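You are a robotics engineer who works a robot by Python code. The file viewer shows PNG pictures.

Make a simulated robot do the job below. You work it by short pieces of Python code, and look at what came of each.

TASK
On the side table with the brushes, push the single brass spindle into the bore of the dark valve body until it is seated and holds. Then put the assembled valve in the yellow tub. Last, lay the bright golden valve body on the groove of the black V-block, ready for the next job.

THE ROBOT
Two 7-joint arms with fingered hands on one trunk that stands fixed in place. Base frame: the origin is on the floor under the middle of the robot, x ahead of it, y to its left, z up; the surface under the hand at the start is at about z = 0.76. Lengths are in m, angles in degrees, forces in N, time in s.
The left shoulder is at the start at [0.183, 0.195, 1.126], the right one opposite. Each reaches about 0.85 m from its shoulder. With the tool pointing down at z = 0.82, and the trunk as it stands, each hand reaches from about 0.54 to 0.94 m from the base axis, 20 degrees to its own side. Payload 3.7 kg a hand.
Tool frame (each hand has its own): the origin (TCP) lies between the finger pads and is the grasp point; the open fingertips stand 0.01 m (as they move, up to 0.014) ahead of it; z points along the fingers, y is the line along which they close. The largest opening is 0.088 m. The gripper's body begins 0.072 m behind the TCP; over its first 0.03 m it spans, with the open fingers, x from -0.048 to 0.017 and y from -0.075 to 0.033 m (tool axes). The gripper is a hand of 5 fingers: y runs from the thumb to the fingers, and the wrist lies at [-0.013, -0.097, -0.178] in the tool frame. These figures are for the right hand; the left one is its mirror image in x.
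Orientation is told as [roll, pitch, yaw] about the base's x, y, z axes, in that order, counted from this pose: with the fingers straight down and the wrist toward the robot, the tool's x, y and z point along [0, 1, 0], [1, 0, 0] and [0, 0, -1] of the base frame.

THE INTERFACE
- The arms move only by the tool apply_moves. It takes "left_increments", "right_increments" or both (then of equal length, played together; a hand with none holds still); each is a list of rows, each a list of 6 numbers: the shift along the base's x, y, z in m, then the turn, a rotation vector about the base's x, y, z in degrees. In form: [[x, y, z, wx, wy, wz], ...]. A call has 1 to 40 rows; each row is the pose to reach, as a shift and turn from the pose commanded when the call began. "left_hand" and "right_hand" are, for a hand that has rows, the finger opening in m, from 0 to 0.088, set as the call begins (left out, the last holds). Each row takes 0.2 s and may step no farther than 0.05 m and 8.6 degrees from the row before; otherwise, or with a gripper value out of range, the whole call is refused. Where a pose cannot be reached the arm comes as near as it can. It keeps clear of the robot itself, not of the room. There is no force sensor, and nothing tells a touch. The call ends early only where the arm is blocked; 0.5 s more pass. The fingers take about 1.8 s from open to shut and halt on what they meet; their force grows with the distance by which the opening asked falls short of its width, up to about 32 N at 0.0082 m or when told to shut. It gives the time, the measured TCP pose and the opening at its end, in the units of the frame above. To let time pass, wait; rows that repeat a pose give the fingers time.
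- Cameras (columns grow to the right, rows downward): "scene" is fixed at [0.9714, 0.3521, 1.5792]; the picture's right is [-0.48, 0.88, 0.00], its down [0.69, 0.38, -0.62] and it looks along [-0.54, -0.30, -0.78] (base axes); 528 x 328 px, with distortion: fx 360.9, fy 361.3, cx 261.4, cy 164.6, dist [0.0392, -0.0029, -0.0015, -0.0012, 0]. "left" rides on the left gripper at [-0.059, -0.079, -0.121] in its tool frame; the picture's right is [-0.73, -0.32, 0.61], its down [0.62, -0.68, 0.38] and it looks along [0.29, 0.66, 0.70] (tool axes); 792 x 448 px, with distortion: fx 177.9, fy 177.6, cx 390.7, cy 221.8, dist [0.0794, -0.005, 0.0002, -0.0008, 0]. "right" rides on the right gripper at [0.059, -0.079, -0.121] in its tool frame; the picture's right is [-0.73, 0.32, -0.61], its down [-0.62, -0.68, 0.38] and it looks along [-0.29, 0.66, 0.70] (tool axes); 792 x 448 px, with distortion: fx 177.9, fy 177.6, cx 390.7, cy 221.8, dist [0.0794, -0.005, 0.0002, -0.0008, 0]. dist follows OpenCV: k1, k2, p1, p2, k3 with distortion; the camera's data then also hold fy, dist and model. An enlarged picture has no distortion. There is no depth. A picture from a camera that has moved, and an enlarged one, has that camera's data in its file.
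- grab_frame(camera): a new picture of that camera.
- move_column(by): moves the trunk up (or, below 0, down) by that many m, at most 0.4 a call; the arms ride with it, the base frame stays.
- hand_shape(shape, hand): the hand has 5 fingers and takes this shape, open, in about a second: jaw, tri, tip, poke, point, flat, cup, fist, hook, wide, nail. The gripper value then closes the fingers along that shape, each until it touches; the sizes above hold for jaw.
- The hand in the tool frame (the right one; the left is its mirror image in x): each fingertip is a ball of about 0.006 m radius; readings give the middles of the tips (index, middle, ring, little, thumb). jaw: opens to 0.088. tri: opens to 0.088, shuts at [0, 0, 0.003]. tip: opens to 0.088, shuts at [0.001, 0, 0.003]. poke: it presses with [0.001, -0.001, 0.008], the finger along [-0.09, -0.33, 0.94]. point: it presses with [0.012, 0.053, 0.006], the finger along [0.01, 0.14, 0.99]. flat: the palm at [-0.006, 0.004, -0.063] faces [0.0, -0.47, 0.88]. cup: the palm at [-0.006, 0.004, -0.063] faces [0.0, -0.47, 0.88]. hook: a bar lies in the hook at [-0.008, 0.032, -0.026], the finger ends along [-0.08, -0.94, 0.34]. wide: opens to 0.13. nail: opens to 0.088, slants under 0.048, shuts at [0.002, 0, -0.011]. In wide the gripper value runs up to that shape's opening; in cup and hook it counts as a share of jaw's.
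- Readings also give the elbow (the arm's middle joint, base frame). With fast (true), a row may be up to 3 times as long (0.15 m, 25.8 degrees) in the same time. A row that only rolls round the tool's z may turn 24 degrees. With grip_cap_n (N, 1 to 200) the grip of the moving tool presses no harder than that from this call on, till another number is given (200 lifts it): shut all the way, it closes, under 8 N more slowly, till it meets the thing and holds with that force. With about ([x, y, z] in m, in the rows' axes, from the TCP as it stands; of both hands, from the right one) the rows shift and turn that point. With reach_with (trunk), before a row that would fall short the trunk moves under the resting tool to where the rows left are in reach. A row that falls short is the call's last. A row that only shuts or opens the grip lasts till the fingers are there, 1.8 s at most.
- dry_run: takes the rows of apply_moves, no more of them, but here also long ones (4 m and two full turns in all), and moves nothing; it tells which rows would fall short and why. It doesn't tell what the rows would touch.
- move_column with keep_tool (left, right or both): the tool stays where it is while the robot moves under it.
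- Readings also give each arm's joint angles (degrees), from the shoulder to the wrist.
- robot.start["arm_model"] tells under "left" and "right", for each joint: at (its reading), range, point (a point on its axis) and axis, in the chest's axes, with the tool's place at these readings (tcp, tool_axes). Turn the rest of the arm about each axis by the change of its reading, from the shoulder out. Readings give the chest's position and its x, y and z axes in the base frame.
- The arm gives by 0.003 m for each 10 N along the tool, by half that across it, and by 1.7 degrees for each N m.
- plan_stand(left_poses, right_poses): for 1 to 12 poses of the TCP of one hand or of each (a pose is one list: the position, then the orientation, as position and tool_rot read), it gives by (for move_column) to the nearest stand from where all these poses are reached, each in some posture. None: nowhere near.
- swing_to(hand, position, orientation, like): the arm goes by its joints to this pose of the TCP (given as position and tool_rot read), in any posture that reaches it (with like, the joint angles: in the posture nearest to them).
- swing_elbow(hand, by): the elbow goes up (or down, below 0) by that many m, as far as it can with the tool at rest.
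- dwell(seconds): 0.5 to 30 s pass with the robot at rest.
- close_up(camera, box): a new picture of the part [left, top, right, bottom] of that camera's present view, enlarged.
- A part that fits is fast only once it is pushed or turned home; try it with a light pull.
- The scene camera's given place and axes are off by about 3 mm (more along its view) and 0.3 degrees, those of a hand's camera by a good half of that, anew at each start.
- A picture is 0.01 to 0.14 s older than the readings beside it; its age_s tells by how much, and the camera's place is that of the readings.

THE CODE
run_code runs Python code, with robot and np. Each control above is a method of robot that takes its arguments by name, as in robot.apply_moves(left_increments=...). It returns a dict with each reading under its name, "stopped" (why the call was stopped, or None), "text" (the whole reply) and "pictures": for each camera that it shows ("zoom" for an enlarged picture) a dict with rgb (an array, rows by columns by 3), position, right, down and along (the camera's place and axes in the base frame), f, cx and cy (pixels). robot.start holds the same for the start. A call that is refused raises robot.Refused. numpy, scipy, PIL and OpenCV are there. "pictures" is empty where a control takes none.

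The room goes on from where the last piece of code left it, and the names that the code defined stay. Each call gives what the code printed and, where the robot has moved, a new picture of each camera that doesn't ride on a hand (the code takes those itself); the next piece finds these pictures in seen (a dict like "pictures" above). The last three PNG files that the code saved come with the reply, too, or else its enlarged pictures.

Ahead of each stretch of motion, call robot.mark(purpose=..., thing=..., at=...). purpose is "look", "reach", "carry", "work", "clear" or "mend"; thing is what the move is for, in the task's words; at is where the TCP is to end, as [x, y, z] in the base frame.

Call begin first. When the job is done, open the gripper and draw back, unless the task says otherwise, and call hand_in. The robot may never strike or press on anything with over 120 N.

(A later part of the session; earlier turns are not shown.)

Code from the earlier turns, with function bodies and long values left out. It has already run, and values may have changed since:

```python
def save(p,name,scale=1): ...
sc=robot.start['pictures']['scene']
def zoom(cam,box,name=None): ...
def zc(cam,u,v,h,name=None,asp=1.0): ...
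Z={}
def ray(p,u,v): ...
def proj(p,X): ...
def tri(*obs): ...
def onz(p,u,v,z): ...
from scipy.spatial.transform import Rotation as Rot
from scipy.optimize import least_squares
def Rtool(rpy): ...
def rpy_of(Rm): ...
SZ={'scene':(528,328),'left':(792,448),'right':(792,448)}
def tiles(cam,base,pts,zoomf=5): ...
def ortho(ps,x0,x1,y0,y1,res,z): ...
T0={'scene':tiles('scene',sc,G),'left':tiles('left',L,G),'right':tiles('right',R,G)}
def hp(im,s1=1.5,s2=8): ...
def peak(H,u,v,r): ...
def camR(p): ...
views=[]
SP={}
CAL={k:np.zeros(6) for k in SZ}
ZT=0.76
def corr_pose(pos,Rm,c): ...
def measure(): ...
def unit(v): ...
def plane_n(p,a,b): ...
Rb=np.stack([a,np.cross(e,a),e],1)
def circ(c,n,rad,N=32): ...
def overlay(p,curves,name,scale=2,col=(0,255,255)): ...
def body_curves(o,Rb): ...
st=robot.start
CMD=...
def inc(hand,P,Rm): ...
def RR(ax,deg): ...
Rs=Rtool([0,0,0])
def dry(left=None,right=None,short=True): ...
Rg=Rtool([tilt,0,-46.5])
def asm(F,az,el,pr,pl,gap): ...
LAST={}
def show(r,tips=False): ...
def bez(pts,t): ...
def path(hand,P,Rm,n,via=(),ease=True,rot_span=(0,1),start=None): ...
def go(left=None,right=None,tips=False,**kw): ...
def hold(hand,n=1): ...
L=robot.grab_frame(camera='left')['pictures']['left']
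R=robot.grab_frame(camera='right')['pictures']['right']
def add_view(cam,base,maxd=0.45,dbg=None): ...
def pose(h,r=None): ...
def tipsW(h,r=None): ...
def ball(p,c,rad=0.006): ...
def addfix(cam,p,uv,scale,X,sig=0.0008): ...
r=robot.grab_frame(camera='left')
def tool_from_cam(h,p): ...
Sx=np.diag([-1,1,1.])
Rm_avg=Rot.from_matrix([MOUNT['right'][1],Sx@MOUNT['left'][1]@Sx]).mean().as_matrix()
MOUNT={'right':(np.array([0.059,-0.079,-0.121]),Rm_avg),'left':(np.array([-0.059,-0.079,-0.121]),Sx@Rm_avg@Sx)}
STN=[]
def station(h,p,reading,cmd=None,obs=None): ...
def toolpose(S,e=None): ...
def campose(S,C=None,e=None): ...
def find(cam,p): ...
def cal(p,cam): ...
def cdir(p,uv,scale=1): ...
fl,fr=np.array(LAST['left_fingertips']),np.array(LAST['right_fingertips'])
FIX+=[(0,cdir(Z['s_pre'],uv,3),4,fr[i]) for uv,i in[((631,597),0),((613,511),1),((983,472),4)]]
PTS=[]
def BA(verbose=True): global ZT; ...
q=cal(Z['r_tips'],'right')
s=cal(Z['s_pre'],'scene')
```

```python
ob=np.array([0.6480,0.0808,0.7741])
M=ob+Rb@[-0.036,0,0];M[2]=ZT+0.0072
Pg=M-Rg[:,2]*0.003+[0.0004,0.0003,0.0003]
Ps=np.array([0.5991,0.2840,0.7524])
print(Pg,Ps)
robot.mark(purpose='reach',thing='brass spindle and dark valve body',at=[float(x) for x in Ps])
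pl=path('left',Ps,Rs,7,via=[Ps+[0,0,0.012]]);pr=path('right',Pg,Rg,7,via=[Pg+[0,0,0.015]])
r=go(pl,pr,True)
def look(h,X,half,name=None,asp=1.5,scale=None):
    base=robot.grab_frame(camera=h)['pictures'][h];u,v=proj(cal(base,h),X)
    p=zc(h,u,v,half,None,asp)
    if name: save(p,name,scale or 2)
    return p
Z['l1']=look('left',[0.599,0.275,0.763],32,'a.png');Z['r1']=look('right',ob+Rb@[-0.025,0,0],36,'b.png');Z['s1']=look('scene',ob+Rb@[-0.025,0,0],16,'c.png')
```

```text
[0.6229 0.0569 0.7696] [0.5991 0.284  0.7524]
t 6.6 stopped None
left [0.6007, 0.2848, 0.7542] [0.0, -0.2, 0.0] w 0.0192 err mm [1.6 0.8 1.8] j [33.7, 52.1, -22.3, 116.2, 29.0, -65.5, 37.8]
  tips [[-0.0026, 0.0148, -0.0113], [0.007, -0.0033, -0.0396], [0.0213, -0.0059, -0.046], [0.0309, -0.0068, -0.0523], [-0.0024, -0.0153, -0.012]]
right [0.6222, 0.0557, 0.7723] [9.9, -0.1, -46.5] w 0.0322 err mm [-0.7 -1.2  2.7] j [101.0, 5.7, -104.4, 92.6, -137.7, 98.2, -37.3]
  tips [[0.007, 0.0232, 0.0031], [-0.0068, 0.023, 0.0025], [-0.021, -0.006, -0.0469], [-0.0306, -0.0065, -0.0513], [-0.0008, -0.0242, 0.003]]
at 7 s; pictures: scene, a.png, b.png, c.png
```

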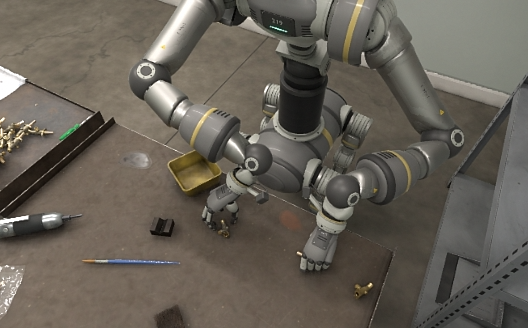

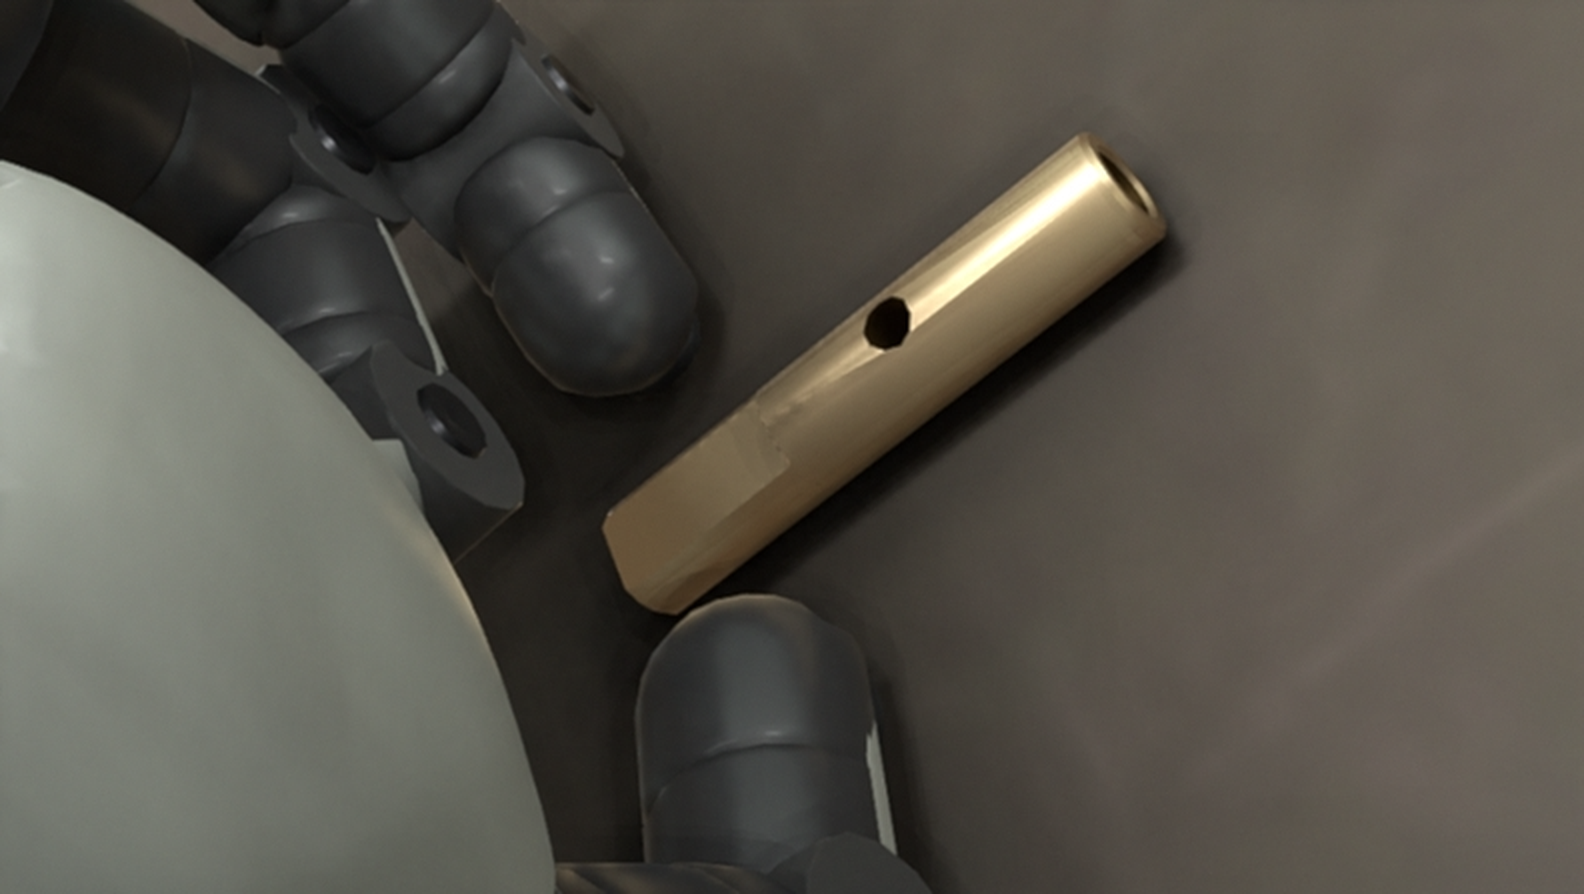

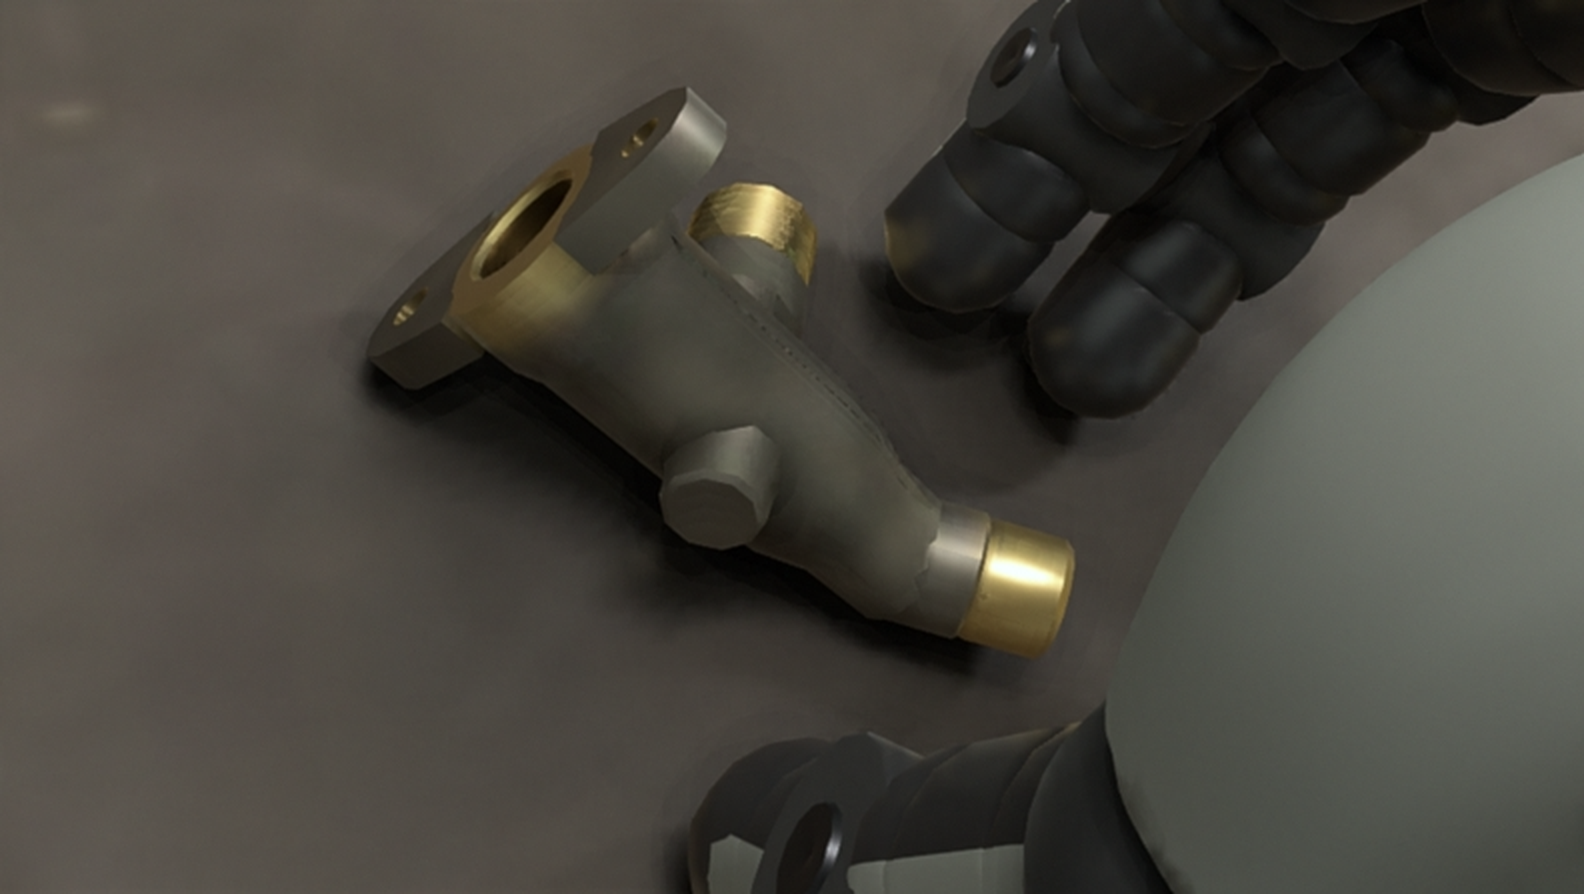

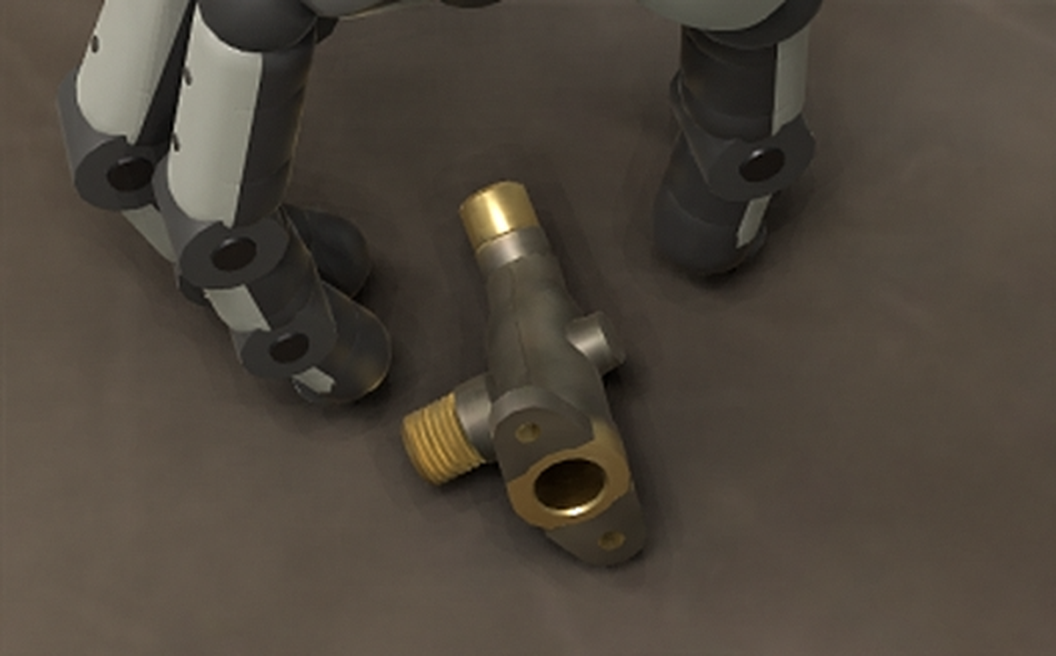

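```python
def spots_obs(cam,base,maxd=0.4):
    b=cal(base,cam);obs={};W,H=SZ[cam]
    for n,xy in SP.items():
        X=np.array([*xy,ZT]);d=X-b['position']
        if d@b['along']<0.03 or np.linalg.norm(d)>maxd or -d[2]/np.linalg.norm(d)<0.33: continue
        if d@b['along']/np.linalg.norm(d)<0.42: continue
        u,v=proj(b,X)
        if not(25<u<W-25 and 25<v<H-25): continue
        q=cal(zc(cam,u,v,24),cam)
        im,m,xs,ys=ortho([q],X[0]-0.01,X[0]+0.01,X[1]-0.01,X[1]+0.01,0.0004,ZT)
        pk=peak(hp(im,2,8),25,25,12)
        if pk is None or pk[2]<4 or not m[12:38,12:38].all() or im.astype(float).mean(2).std()>7: continue
        Y=np.array([xs[0]-0.0004*pk[1],ys[0]-0.0004*pk[0],ZT]);c=camR(q).T@(Y-q['position']);obs[n]=c/np.linalg.norm(c)
    return obs
def new_station(h):
    base=robot.grab_frame(camera=h)['pictures'][h];S=station(h,base,pose(h),[x.copy() for x in CMD[h]]);S['obs']=spots_obs(h,base);print(h,len(S['obs']),'spots');return base
L=new_station('left');R=new_station('right');BA()
q=cal(Z['r1'],'right');overlay(q,body_curves(ob,Rb),'a.png')
print('eu',*tri((q,638/2,138/2),(cal(Z['s1'],'scene'),528/2,432/2)));print('el',*tri((q,410/2,308/2),(cal(Z['s1'],'scene'),611/2,540/2)))
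P,Rm=toolpose(STN[-1]);tw=P+np.array(LAST['right_fingertips'])[[0,1,4]]@Rm.T;print((tw-ob)@Rb*1000,(tw[:,2]-ZT)*1000)
P,Rm=toolpose(STN[-2]);print(P+np.array(LAST['left_fingertips'])[[0,4]]@Rm.T)
```

```text
left 10 spots
right 7 spots
scene [3.5088 0.759  4.9901] [-0.2548  0.0181 -0.3477] sd [0.77 0.67 1.05]
left [ 0.1988 -0.3308 -2.0529] [-0.0207 -0.0403  0.0017] sd [0.43 0.38 0.6 ]
right [ 0.1729 -0.6664  1.4971] [-0.0356 -0.1017  0.0718] sd [0.3  0.35 0.5 ]
ZT 0.7587338568067258 0.0006041503870225956 rms [0.03 0.03 0.03 0.02 0.01 0.02 0.02 0.7  0.7  0.43 0.57 0.4  0.42 0.1
 0.32]
left [0.6004 0.284  0.8053] [ 0.   0.1 -0. ] cam/read/cmd minus true [array([ 0.7, -0.7,  1.1]), array([0.1, 1.3, 0.5]), array([-0.6,  0. , -0.3])]
right [0.625  0.0585 0.8136] [  9.96  -0.05 -46.46] cam/read/cmd minus true [array([-0. , -0.6,  0.2]), array([-1. , -0.7,  0.1]), array([0.4, 0.3, 0.5])]
left [0.6002 0.2844 0.7546] [ 0.02 -0.15 -0.04] cam/read/cmd minus true [array([ 1.2, -0.3,  0.3]), array([ 0.5,  0.4, -0.4]), array([-1.1, -0.4, -2.2])]
right [0.623  0.0558 0.7708] [  9.98  -0.1  -46.44] cam/read/cmd minus true [array([ 0.4, -0.8, -0.7]), array([-0.8, -0.1,  1.5]), array([-0.1,  1.1, -1.2])]
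eu [0.6485 0.076  0.7837] [0.0847 0.0847]
el [0.6477 0.0855 0.7638] [0.1149 0.1149]
[[-28.2152 -21.9163  10.438 ]
 [-41.877  -21.0721  12.3039]
 [-36.0018  23.1779  -4.1736]] [10.2395  8.4385  8.9029]
[[0.615  0.2818 0.766 ]
 [0.5849 0.282  0.7666]]
at 7 s; pictures: a.png
```

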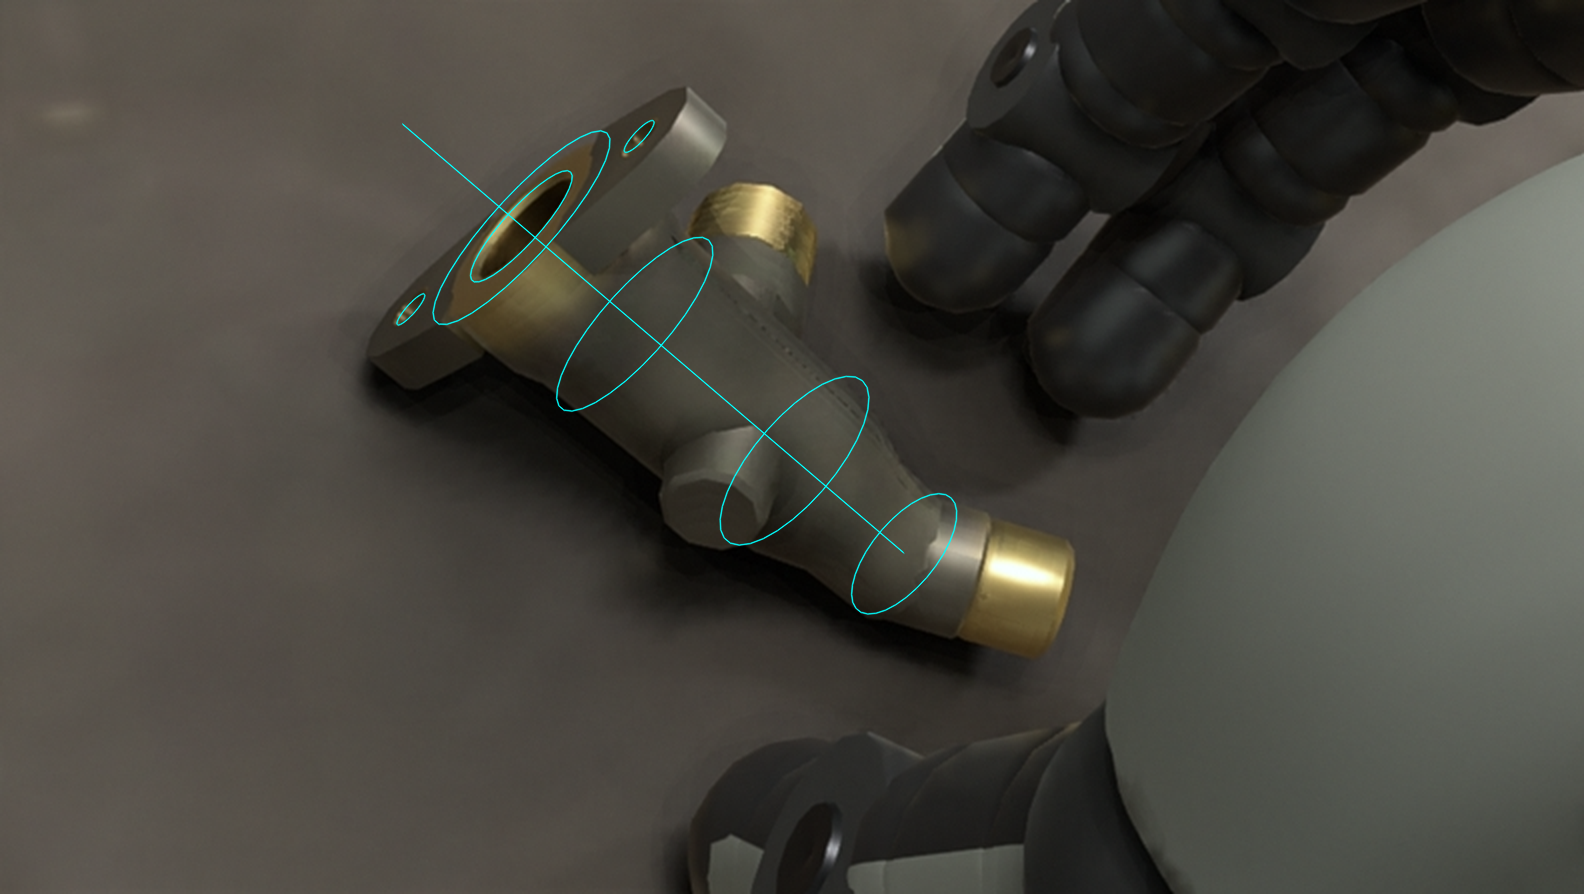

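```python
robot.mark(purpose='reach',thing='brass spindle',at=[float(x) for x in CMD['left'][0]])
r=go(left=hold('left'),left_hand=0.0,grip_cap_n=5,tips=True)
Pg2=Pg+[-0.0002,0.0002,-0.0012]
robot.mark(purpose='reach',thing='dark valve body',at=[float(x) for x in Pg2])
r=go(right=[(Pg2,Rg)]*2,right_hand=0.0,grip_cap_n=20,tips=True)
Z['l1']=look('left',[0.599,0.275,0.763],32,'a.png');Z['r1']=look('right',ob+Rb@[-0.025,0,0],36,'b.png');Z['s1']=look('scene',ob+Rb@[-0.025,0,0],16,'c.png')
```

```text
t 7.3 stopped None
left [0.6008, 0.2846, 0.7543] [0.0, -0.2, 0.0] w 0.0117 err mm [1.7 0.6 1.9] j [33.7, 52.1, -22.3, 116.3, 29.0, -65.6, 37.8]
  tips [[-0.0035, 0.0092, -0.011], [0.007, -0.0033, -0.0396], [0.0213, -0.0059, -0.046], [0.0309, -0.0068, -0.0523], [-0.0025, -0.0118, -0.0122]]
right [0.6221, 0.0556, 0.7727] [9.9, -0.1, -46.3] w 0.0322 err mm [-0.8 -1.3  3.1] j [101.1, 5.7, -104.4, 92.7, -137.7, 98.3, -37.3]
  tips [[0.007, 0.0232, 0.0031], [-0.0068, 0.023, 0.0025], [-0.021, -0.006, -0.0469], [-0.0306, -0.0065, -0.0513], [-0.0008, -0.0242, 0.003]]
t 8.2 stopped None
left [0.6007, 0.2846, 0.7539] [0.0, -0.2, 0.0] w 0.0051 err mm [1.6 0.6 1.5] j [33.7, 52.1, -22.3, 116.3, 29.0, -65.5, 37.8]
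  tips [[-0.0043, 0.0062, -0.0116], [0.007, -0.0035, -0.0431], [0.0211, -0.006, -0.0494], [0.0298, -0.0073, -0.0546], [-0.0025, -0.0101, -0.0123]]
right [0.6238, 0.0559, 0.7704] [9.9, -0.3, -46.4] w 0.0141 err mm [ 1.1 -1.2  2. ] j [101.0, 5.5, -104.4, 92.4, -137.8, 98.3, -37.3]
  tips [[0.0069, 0.0131, 0.0038], [-0.0071, 0.0141, 0.0028], [-0.021, -0.006, -0.0469], [-0.0306, -0.0065, -0.0513], [0.0001, -0.0109, 0.0021]]
at 8 s; pictures: scene, a.png, b.png, c.png
```

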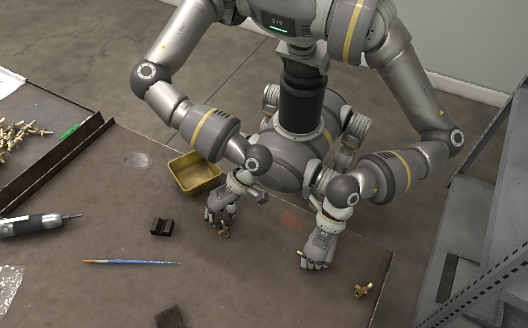

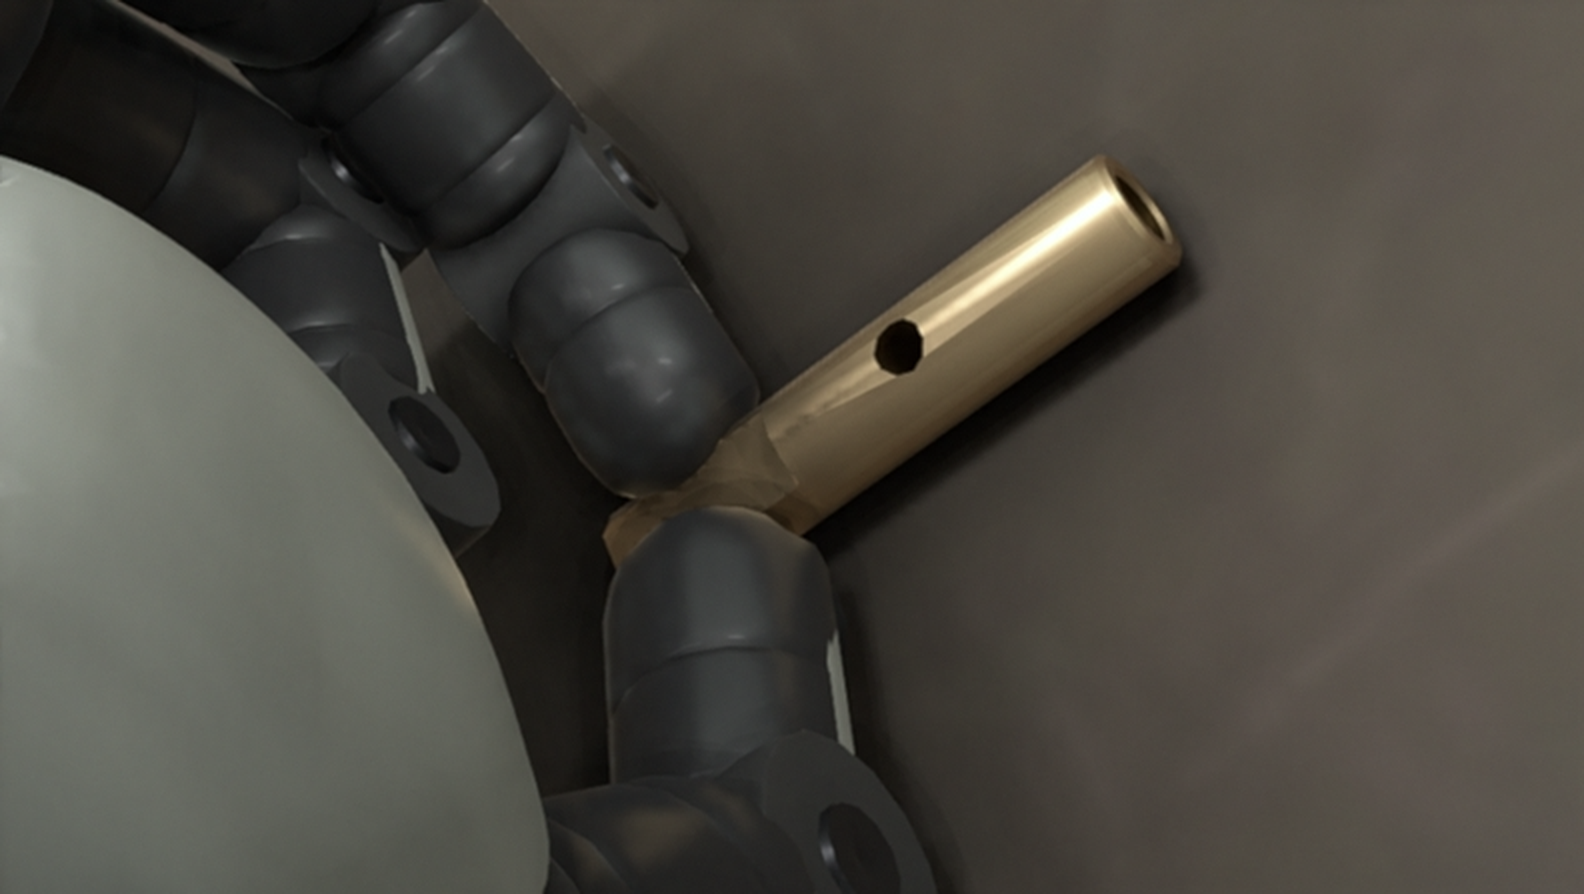

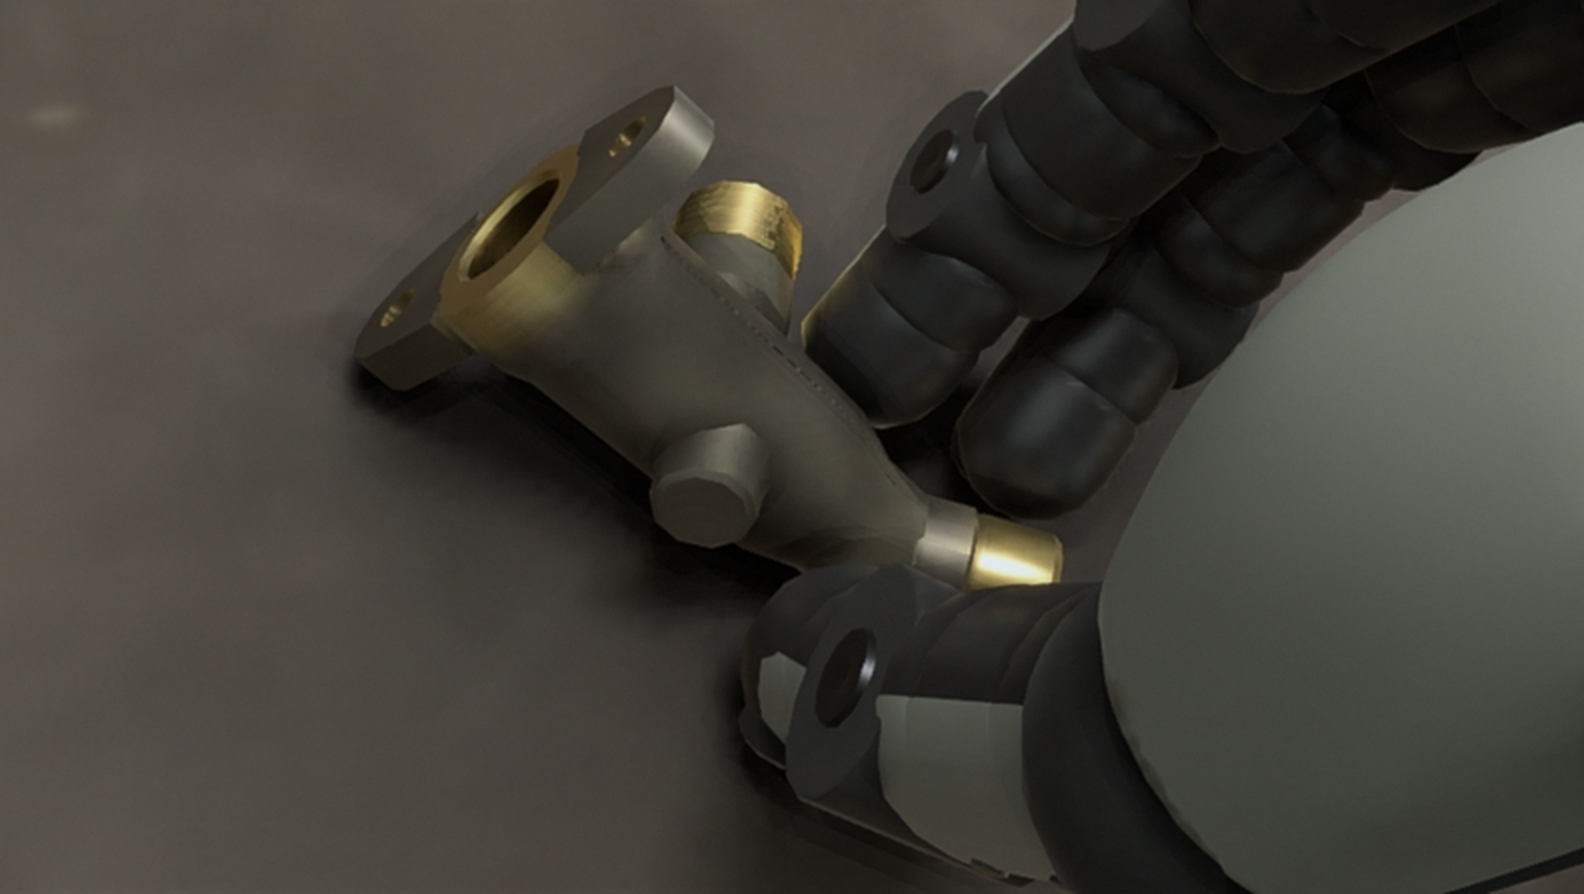

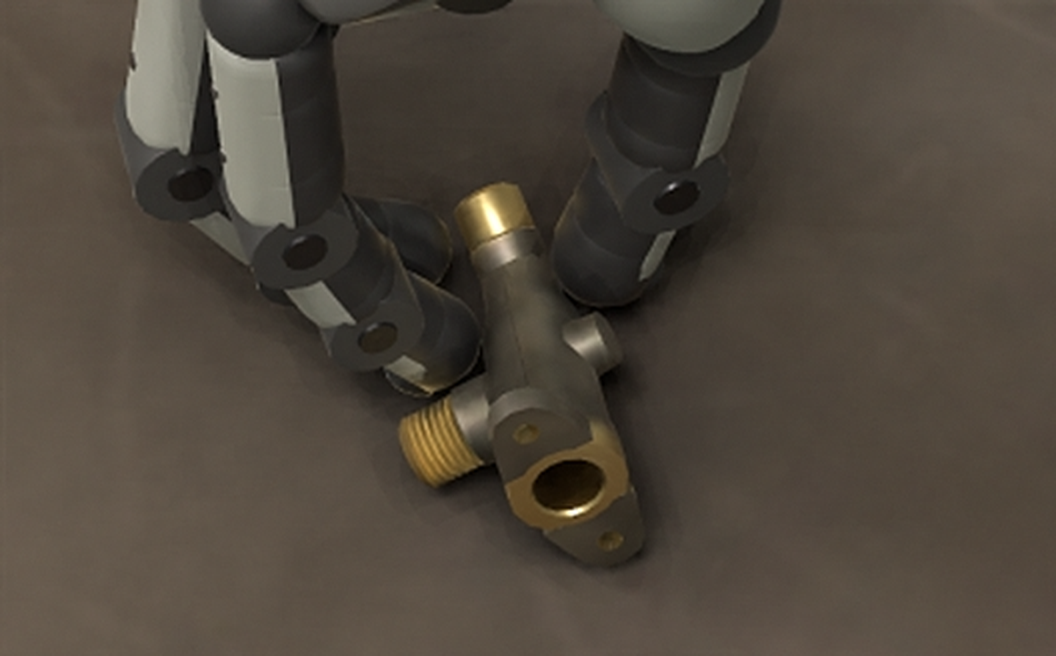

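```python
Z['l1']=look('left',[0.599,0.275,0.763],32,'a.png');Z['r1']=look('right',ob+Rb@[-0.025,0,0],36,'b.png');Z['s1']=look('scene',ob+Rb@[-0.025,0,0],16,'c.png')
```

```text
at 8 s; pictures: a.png, b.png, c.png
```

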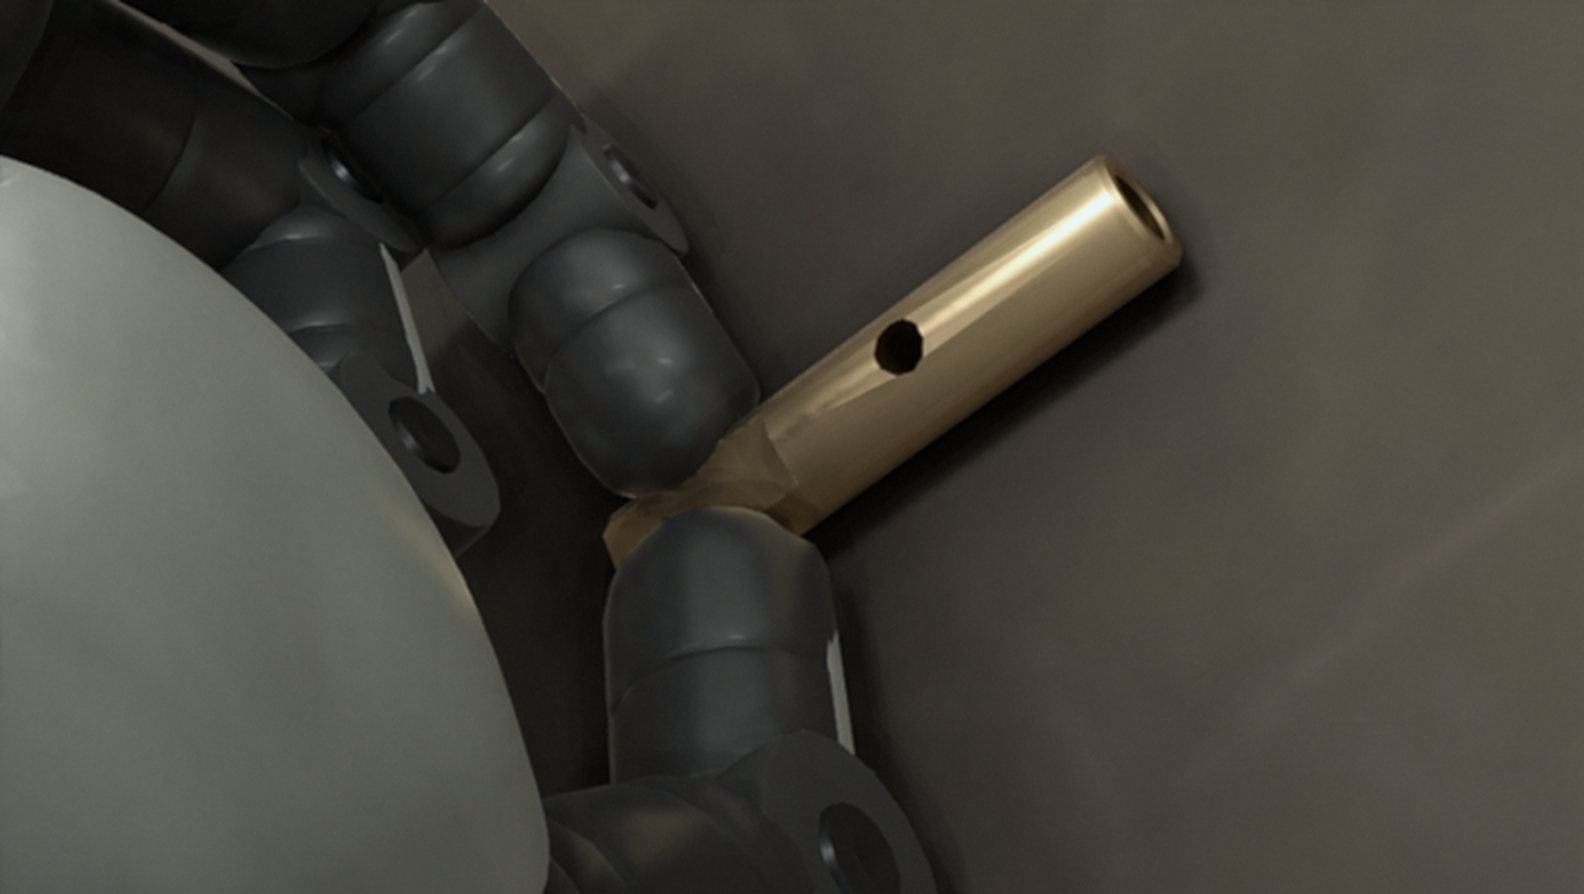

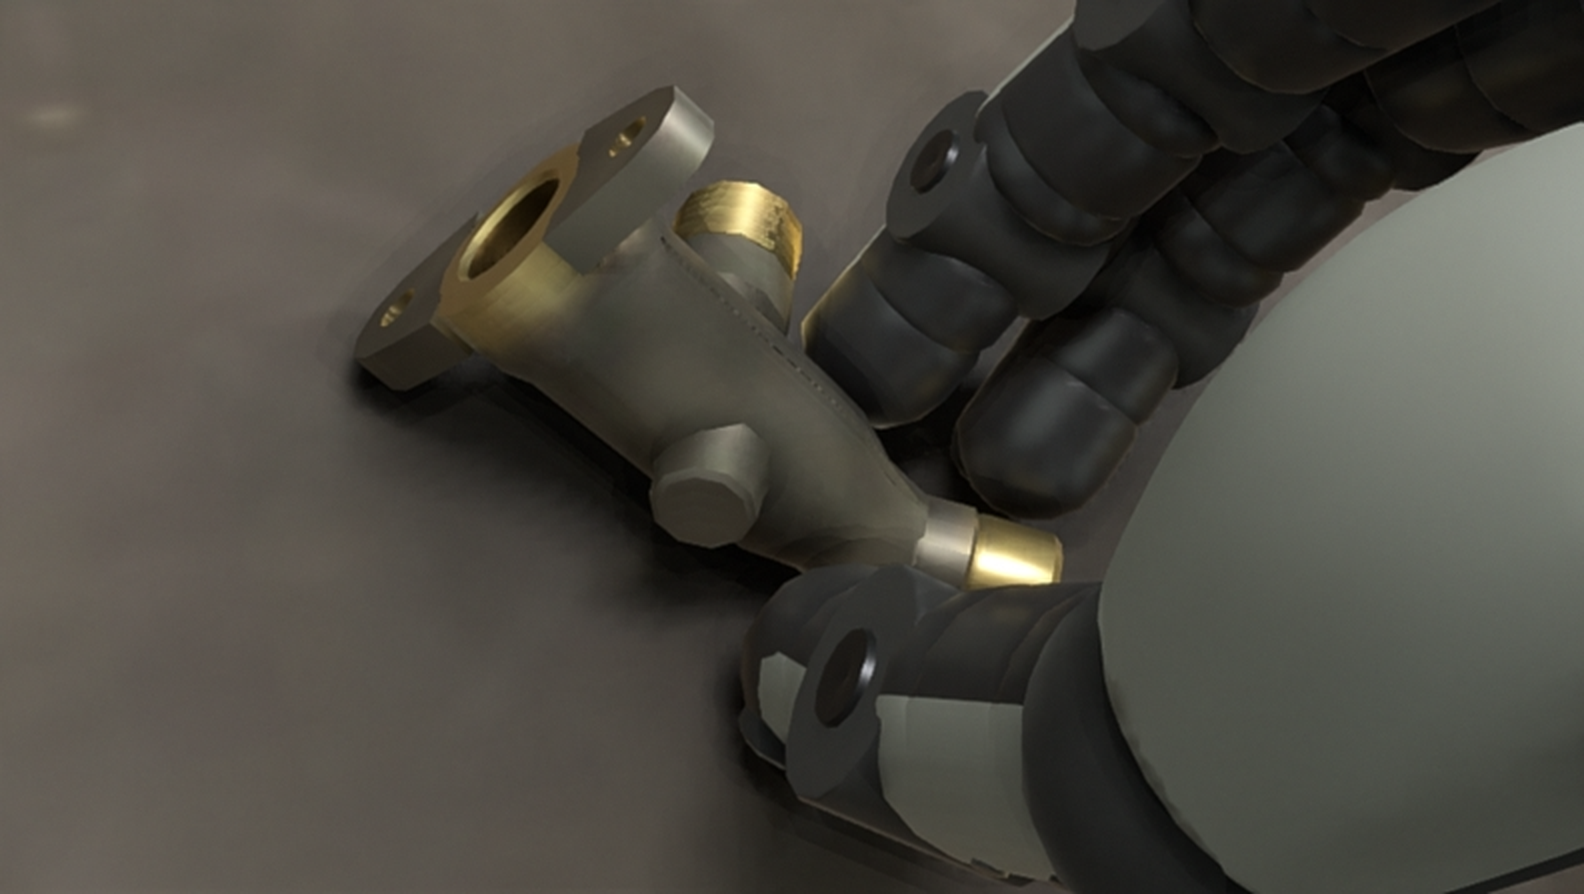

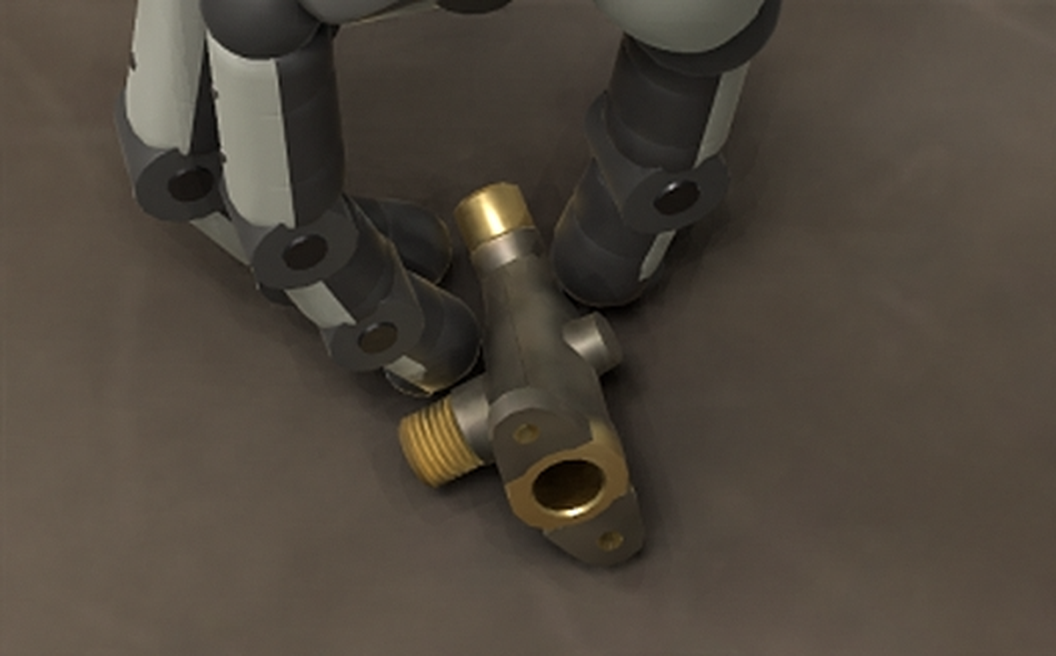

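```python
robot.mark(purpose='carry',thing='brass spindle',at=[float(x) for x in Ps+[0,0,0.032]])
r=go(left=[(Ps+[0,0,0.008*i],Rs) for i in range(1,5)],right=[(Pg2+[0,0,0.0007],Rg)],tips=True)
Z['l1']=look('left',[0.599,0.275,0.795],32,'a.png');Z['r1']=look('right',ob+Rb@[-0.025,0,0],36,'b.png');Z['s1']=look('scene',ob+Rb@[-0.025,0,0],16,'c.png')
```

```text
t 10.3 stopped None
left [0.601, 0.2838, 0.7841] [0.1, 0.1, 0.0] w 0.0015 err mm [ 1.9 -0.2 -0.3] j [35.6, 53.6, -20.9, 119.3, 31.9, -69.7, 38.1]
  tips [[-0.0026, 0.0045, -0.0108], [0.0067, -0.0017, -0.0474], [0.0217, -0.0047, -0.054], [0.0311, -0.0055, -0.0583], [-0.0025, -0.0101, -0.0123]]
right [0.6222, 0.056, 0.7743] [10.1, 0.0, -46.4] w 0.0035 err mm [-0.5 -1.1  5.2] j [101.3, 5.8, -104.2, 93.1, -137.6, 98.5, -37.2]
  tips [[0.0067, 0.0042, 0.0034], [-0.0071, 0.0072, 0.0027], [-0.0203, -0.0049, -0.0504], [-0.0307, -0.006, -0.0551], [-0.0014, -0.0042, 0.0012]]
at 10 s; pictures: scene, a.png, b.png, c.png
```

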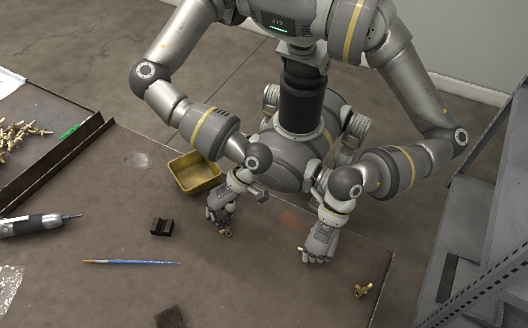

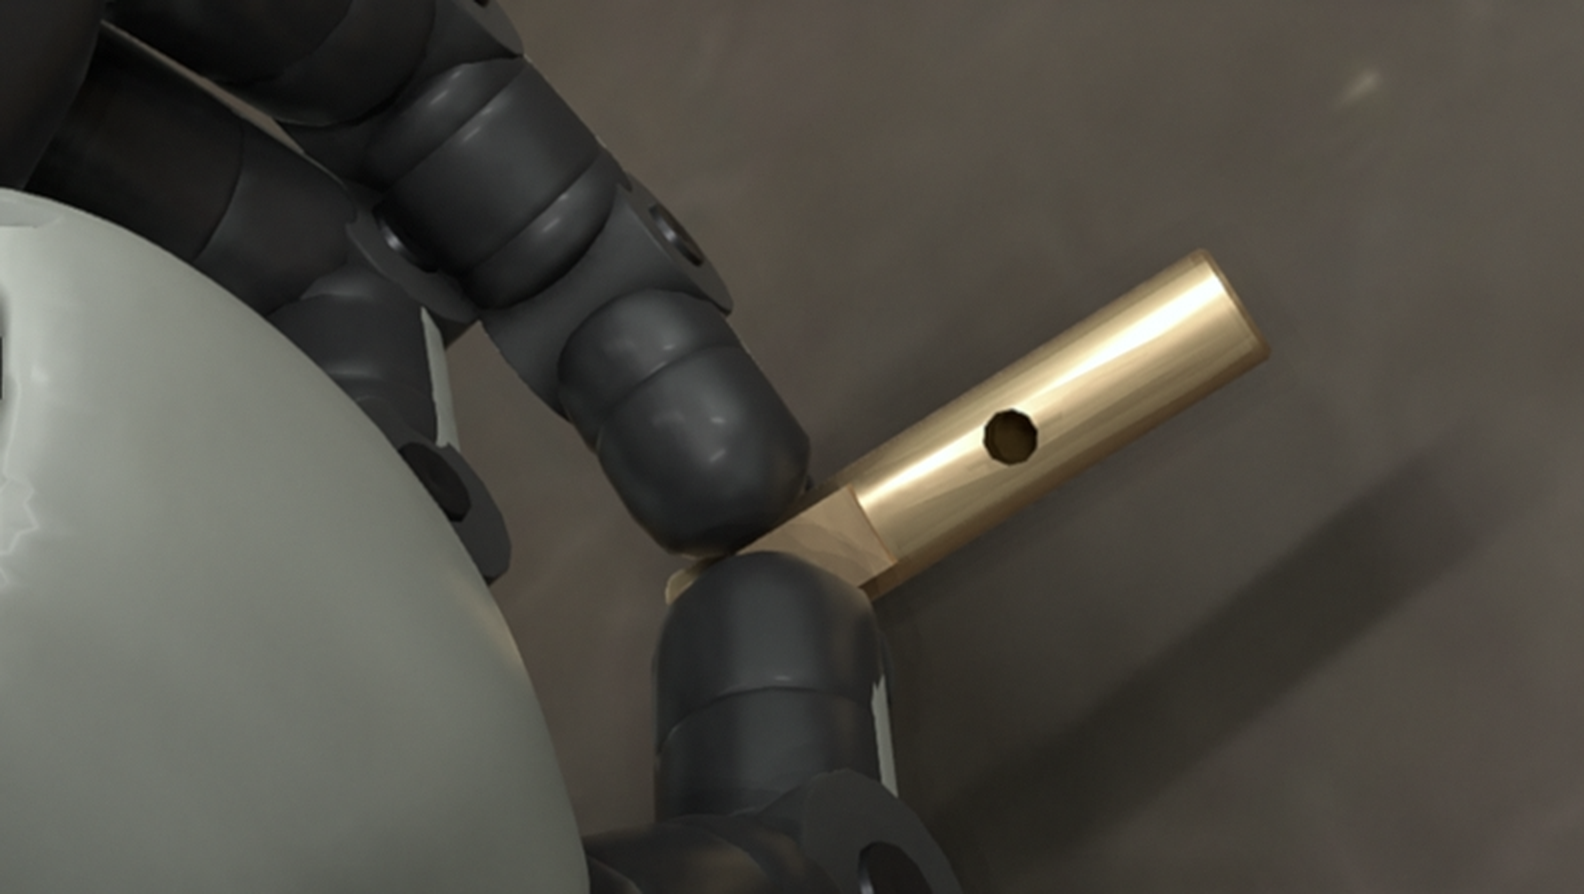

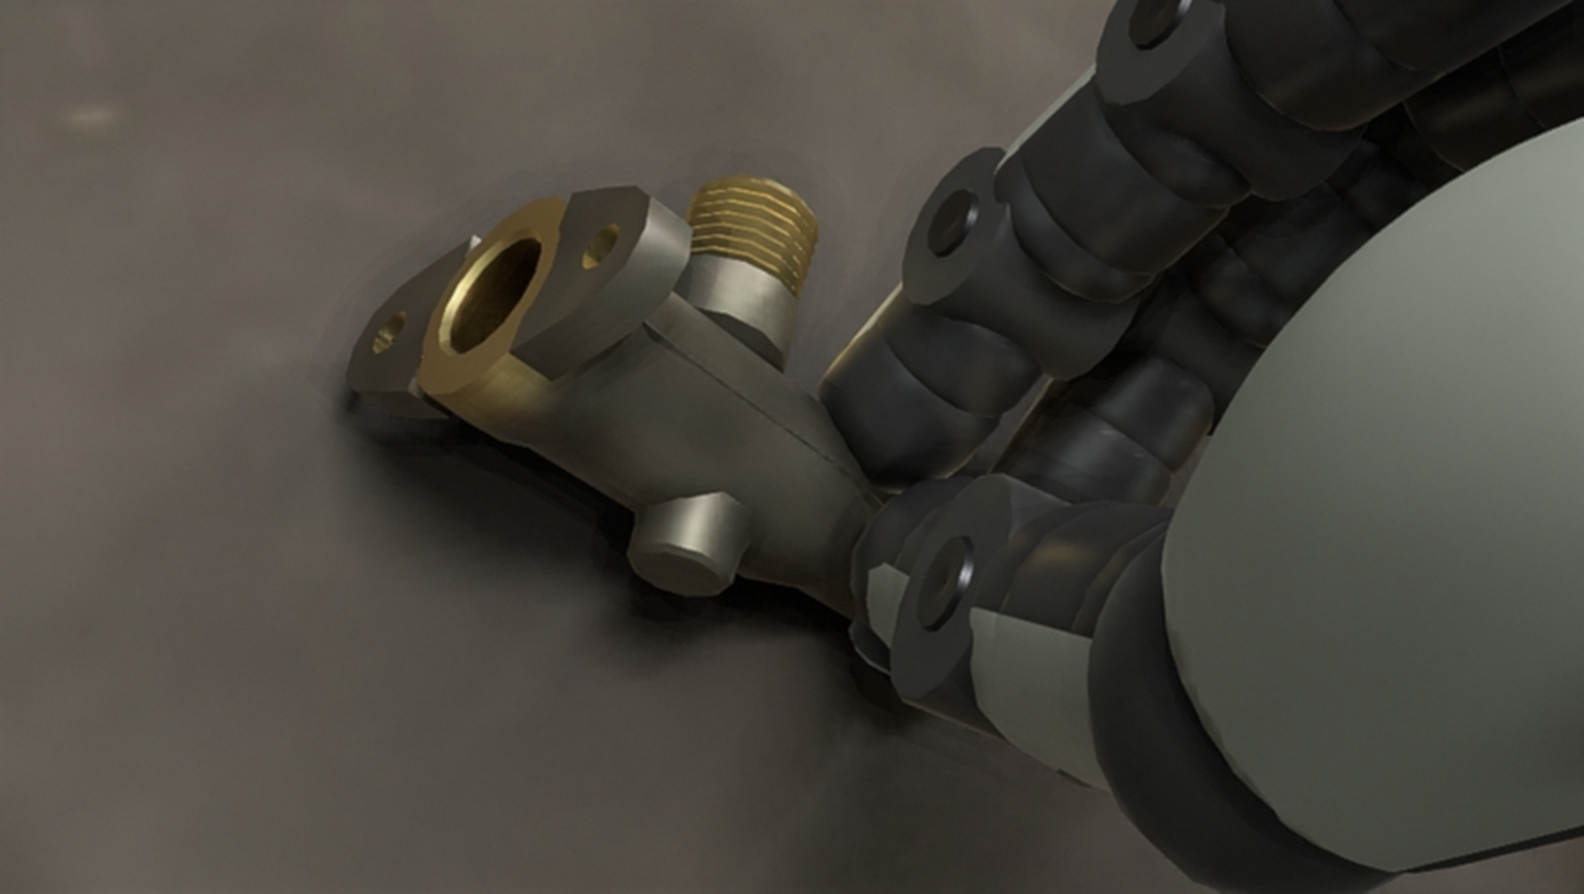

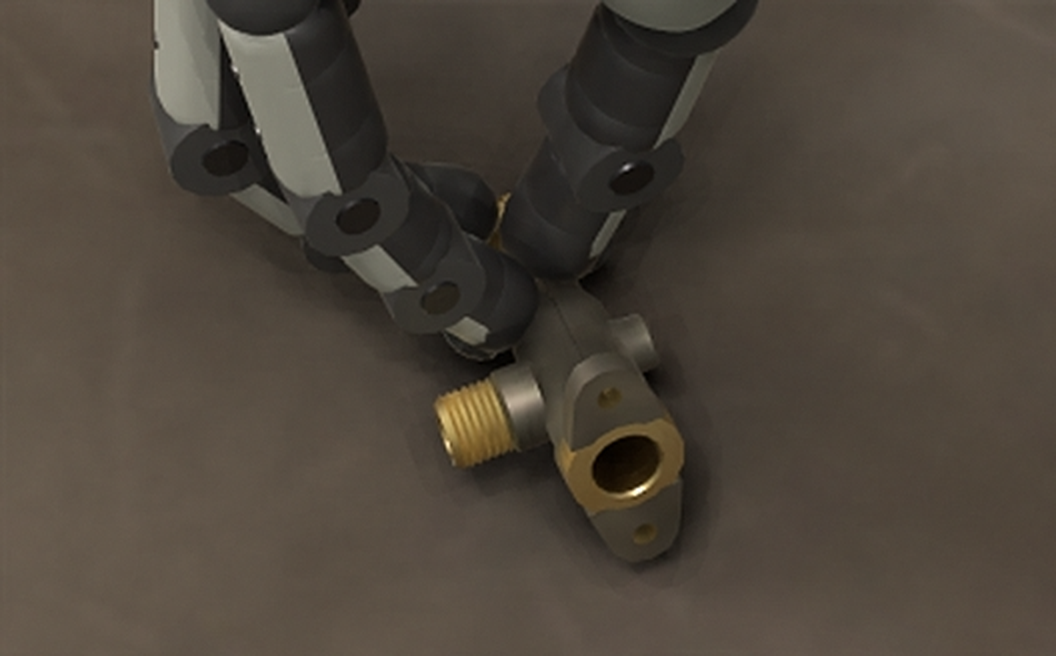

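```python
Z['rs']=look('right',[0.598,0.275,0.79],26,'a.png');Z['ss']=look('scene',[0.598,0.275,0.79],14,'b.png');Z['lb']=look('left',ob+Rb@[-0.025,0,0],40,'c.png')
```

```text
Traceback (most recent call last):
  File "code24", line 2, in <module>
    Z['rs']=look('right',[0.598,0.275,0.79],26,'a.png');Z['ss']=look('scene',[0.598,0.275,0.79],14,'b.png');Z['lb']=look('left',ob+Rb@[-0.025,0,0],40,'c.png')
            ~~~~^^^^^^^^^^^^^^^^^^^^^^^^^^^^^^^^^^^^^^^
  File "code19", line 12, in look
    p=zc(h,u,v,half,None,asp)
  File "code2", line 8, in zc
    return zoom(cam,[int(u-h*asp),int(v-h),int(u+h*asp),int(v+h)],name)
  File "code2", line 3, in zoom
    r=robot.close_up(camera=cam,box=list(box))
Refused: 313849725 is not a number from 0 to 792
at 10 s; pictures: none, as the robot has not moved
```

```python
def look(h,X,half,name=None,asp=1.5,scale=None):
    base=robot.grab_frame(camera=h)['pictures'][h];b=cal(base,h);W,H=SZ[h]
    if unit(np.array(X)-b['position'])@b['along']<0.3: print(h,'not in view');return None
    u,v=proj(b,X)
    if not(0<u<W and 0<v<H): print(h,'not in view',u,v);return None
    u=np.clip(u,half*asp+1,W-half*asp-1);v=np.clip(v,half+1,H-half-1)
    p=zc(h,u,v,half,None,asp)
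    if name: save(p,name,scale or 2)
    return p
Z['ss']=look('scene',[0.598,0.275,0.79],14,'b.png');Z['lb']=look('left',ob+Rb@[-0.025,0,0],50,'c.png',1.77)
q=cal(Z['l1'],'left');overlay(q,[ball(q,c) for c in tipsW('left')[[0,4]]],'a.png')
```

```text
at 10 s; pictures: b.png, c.png, a.png
```

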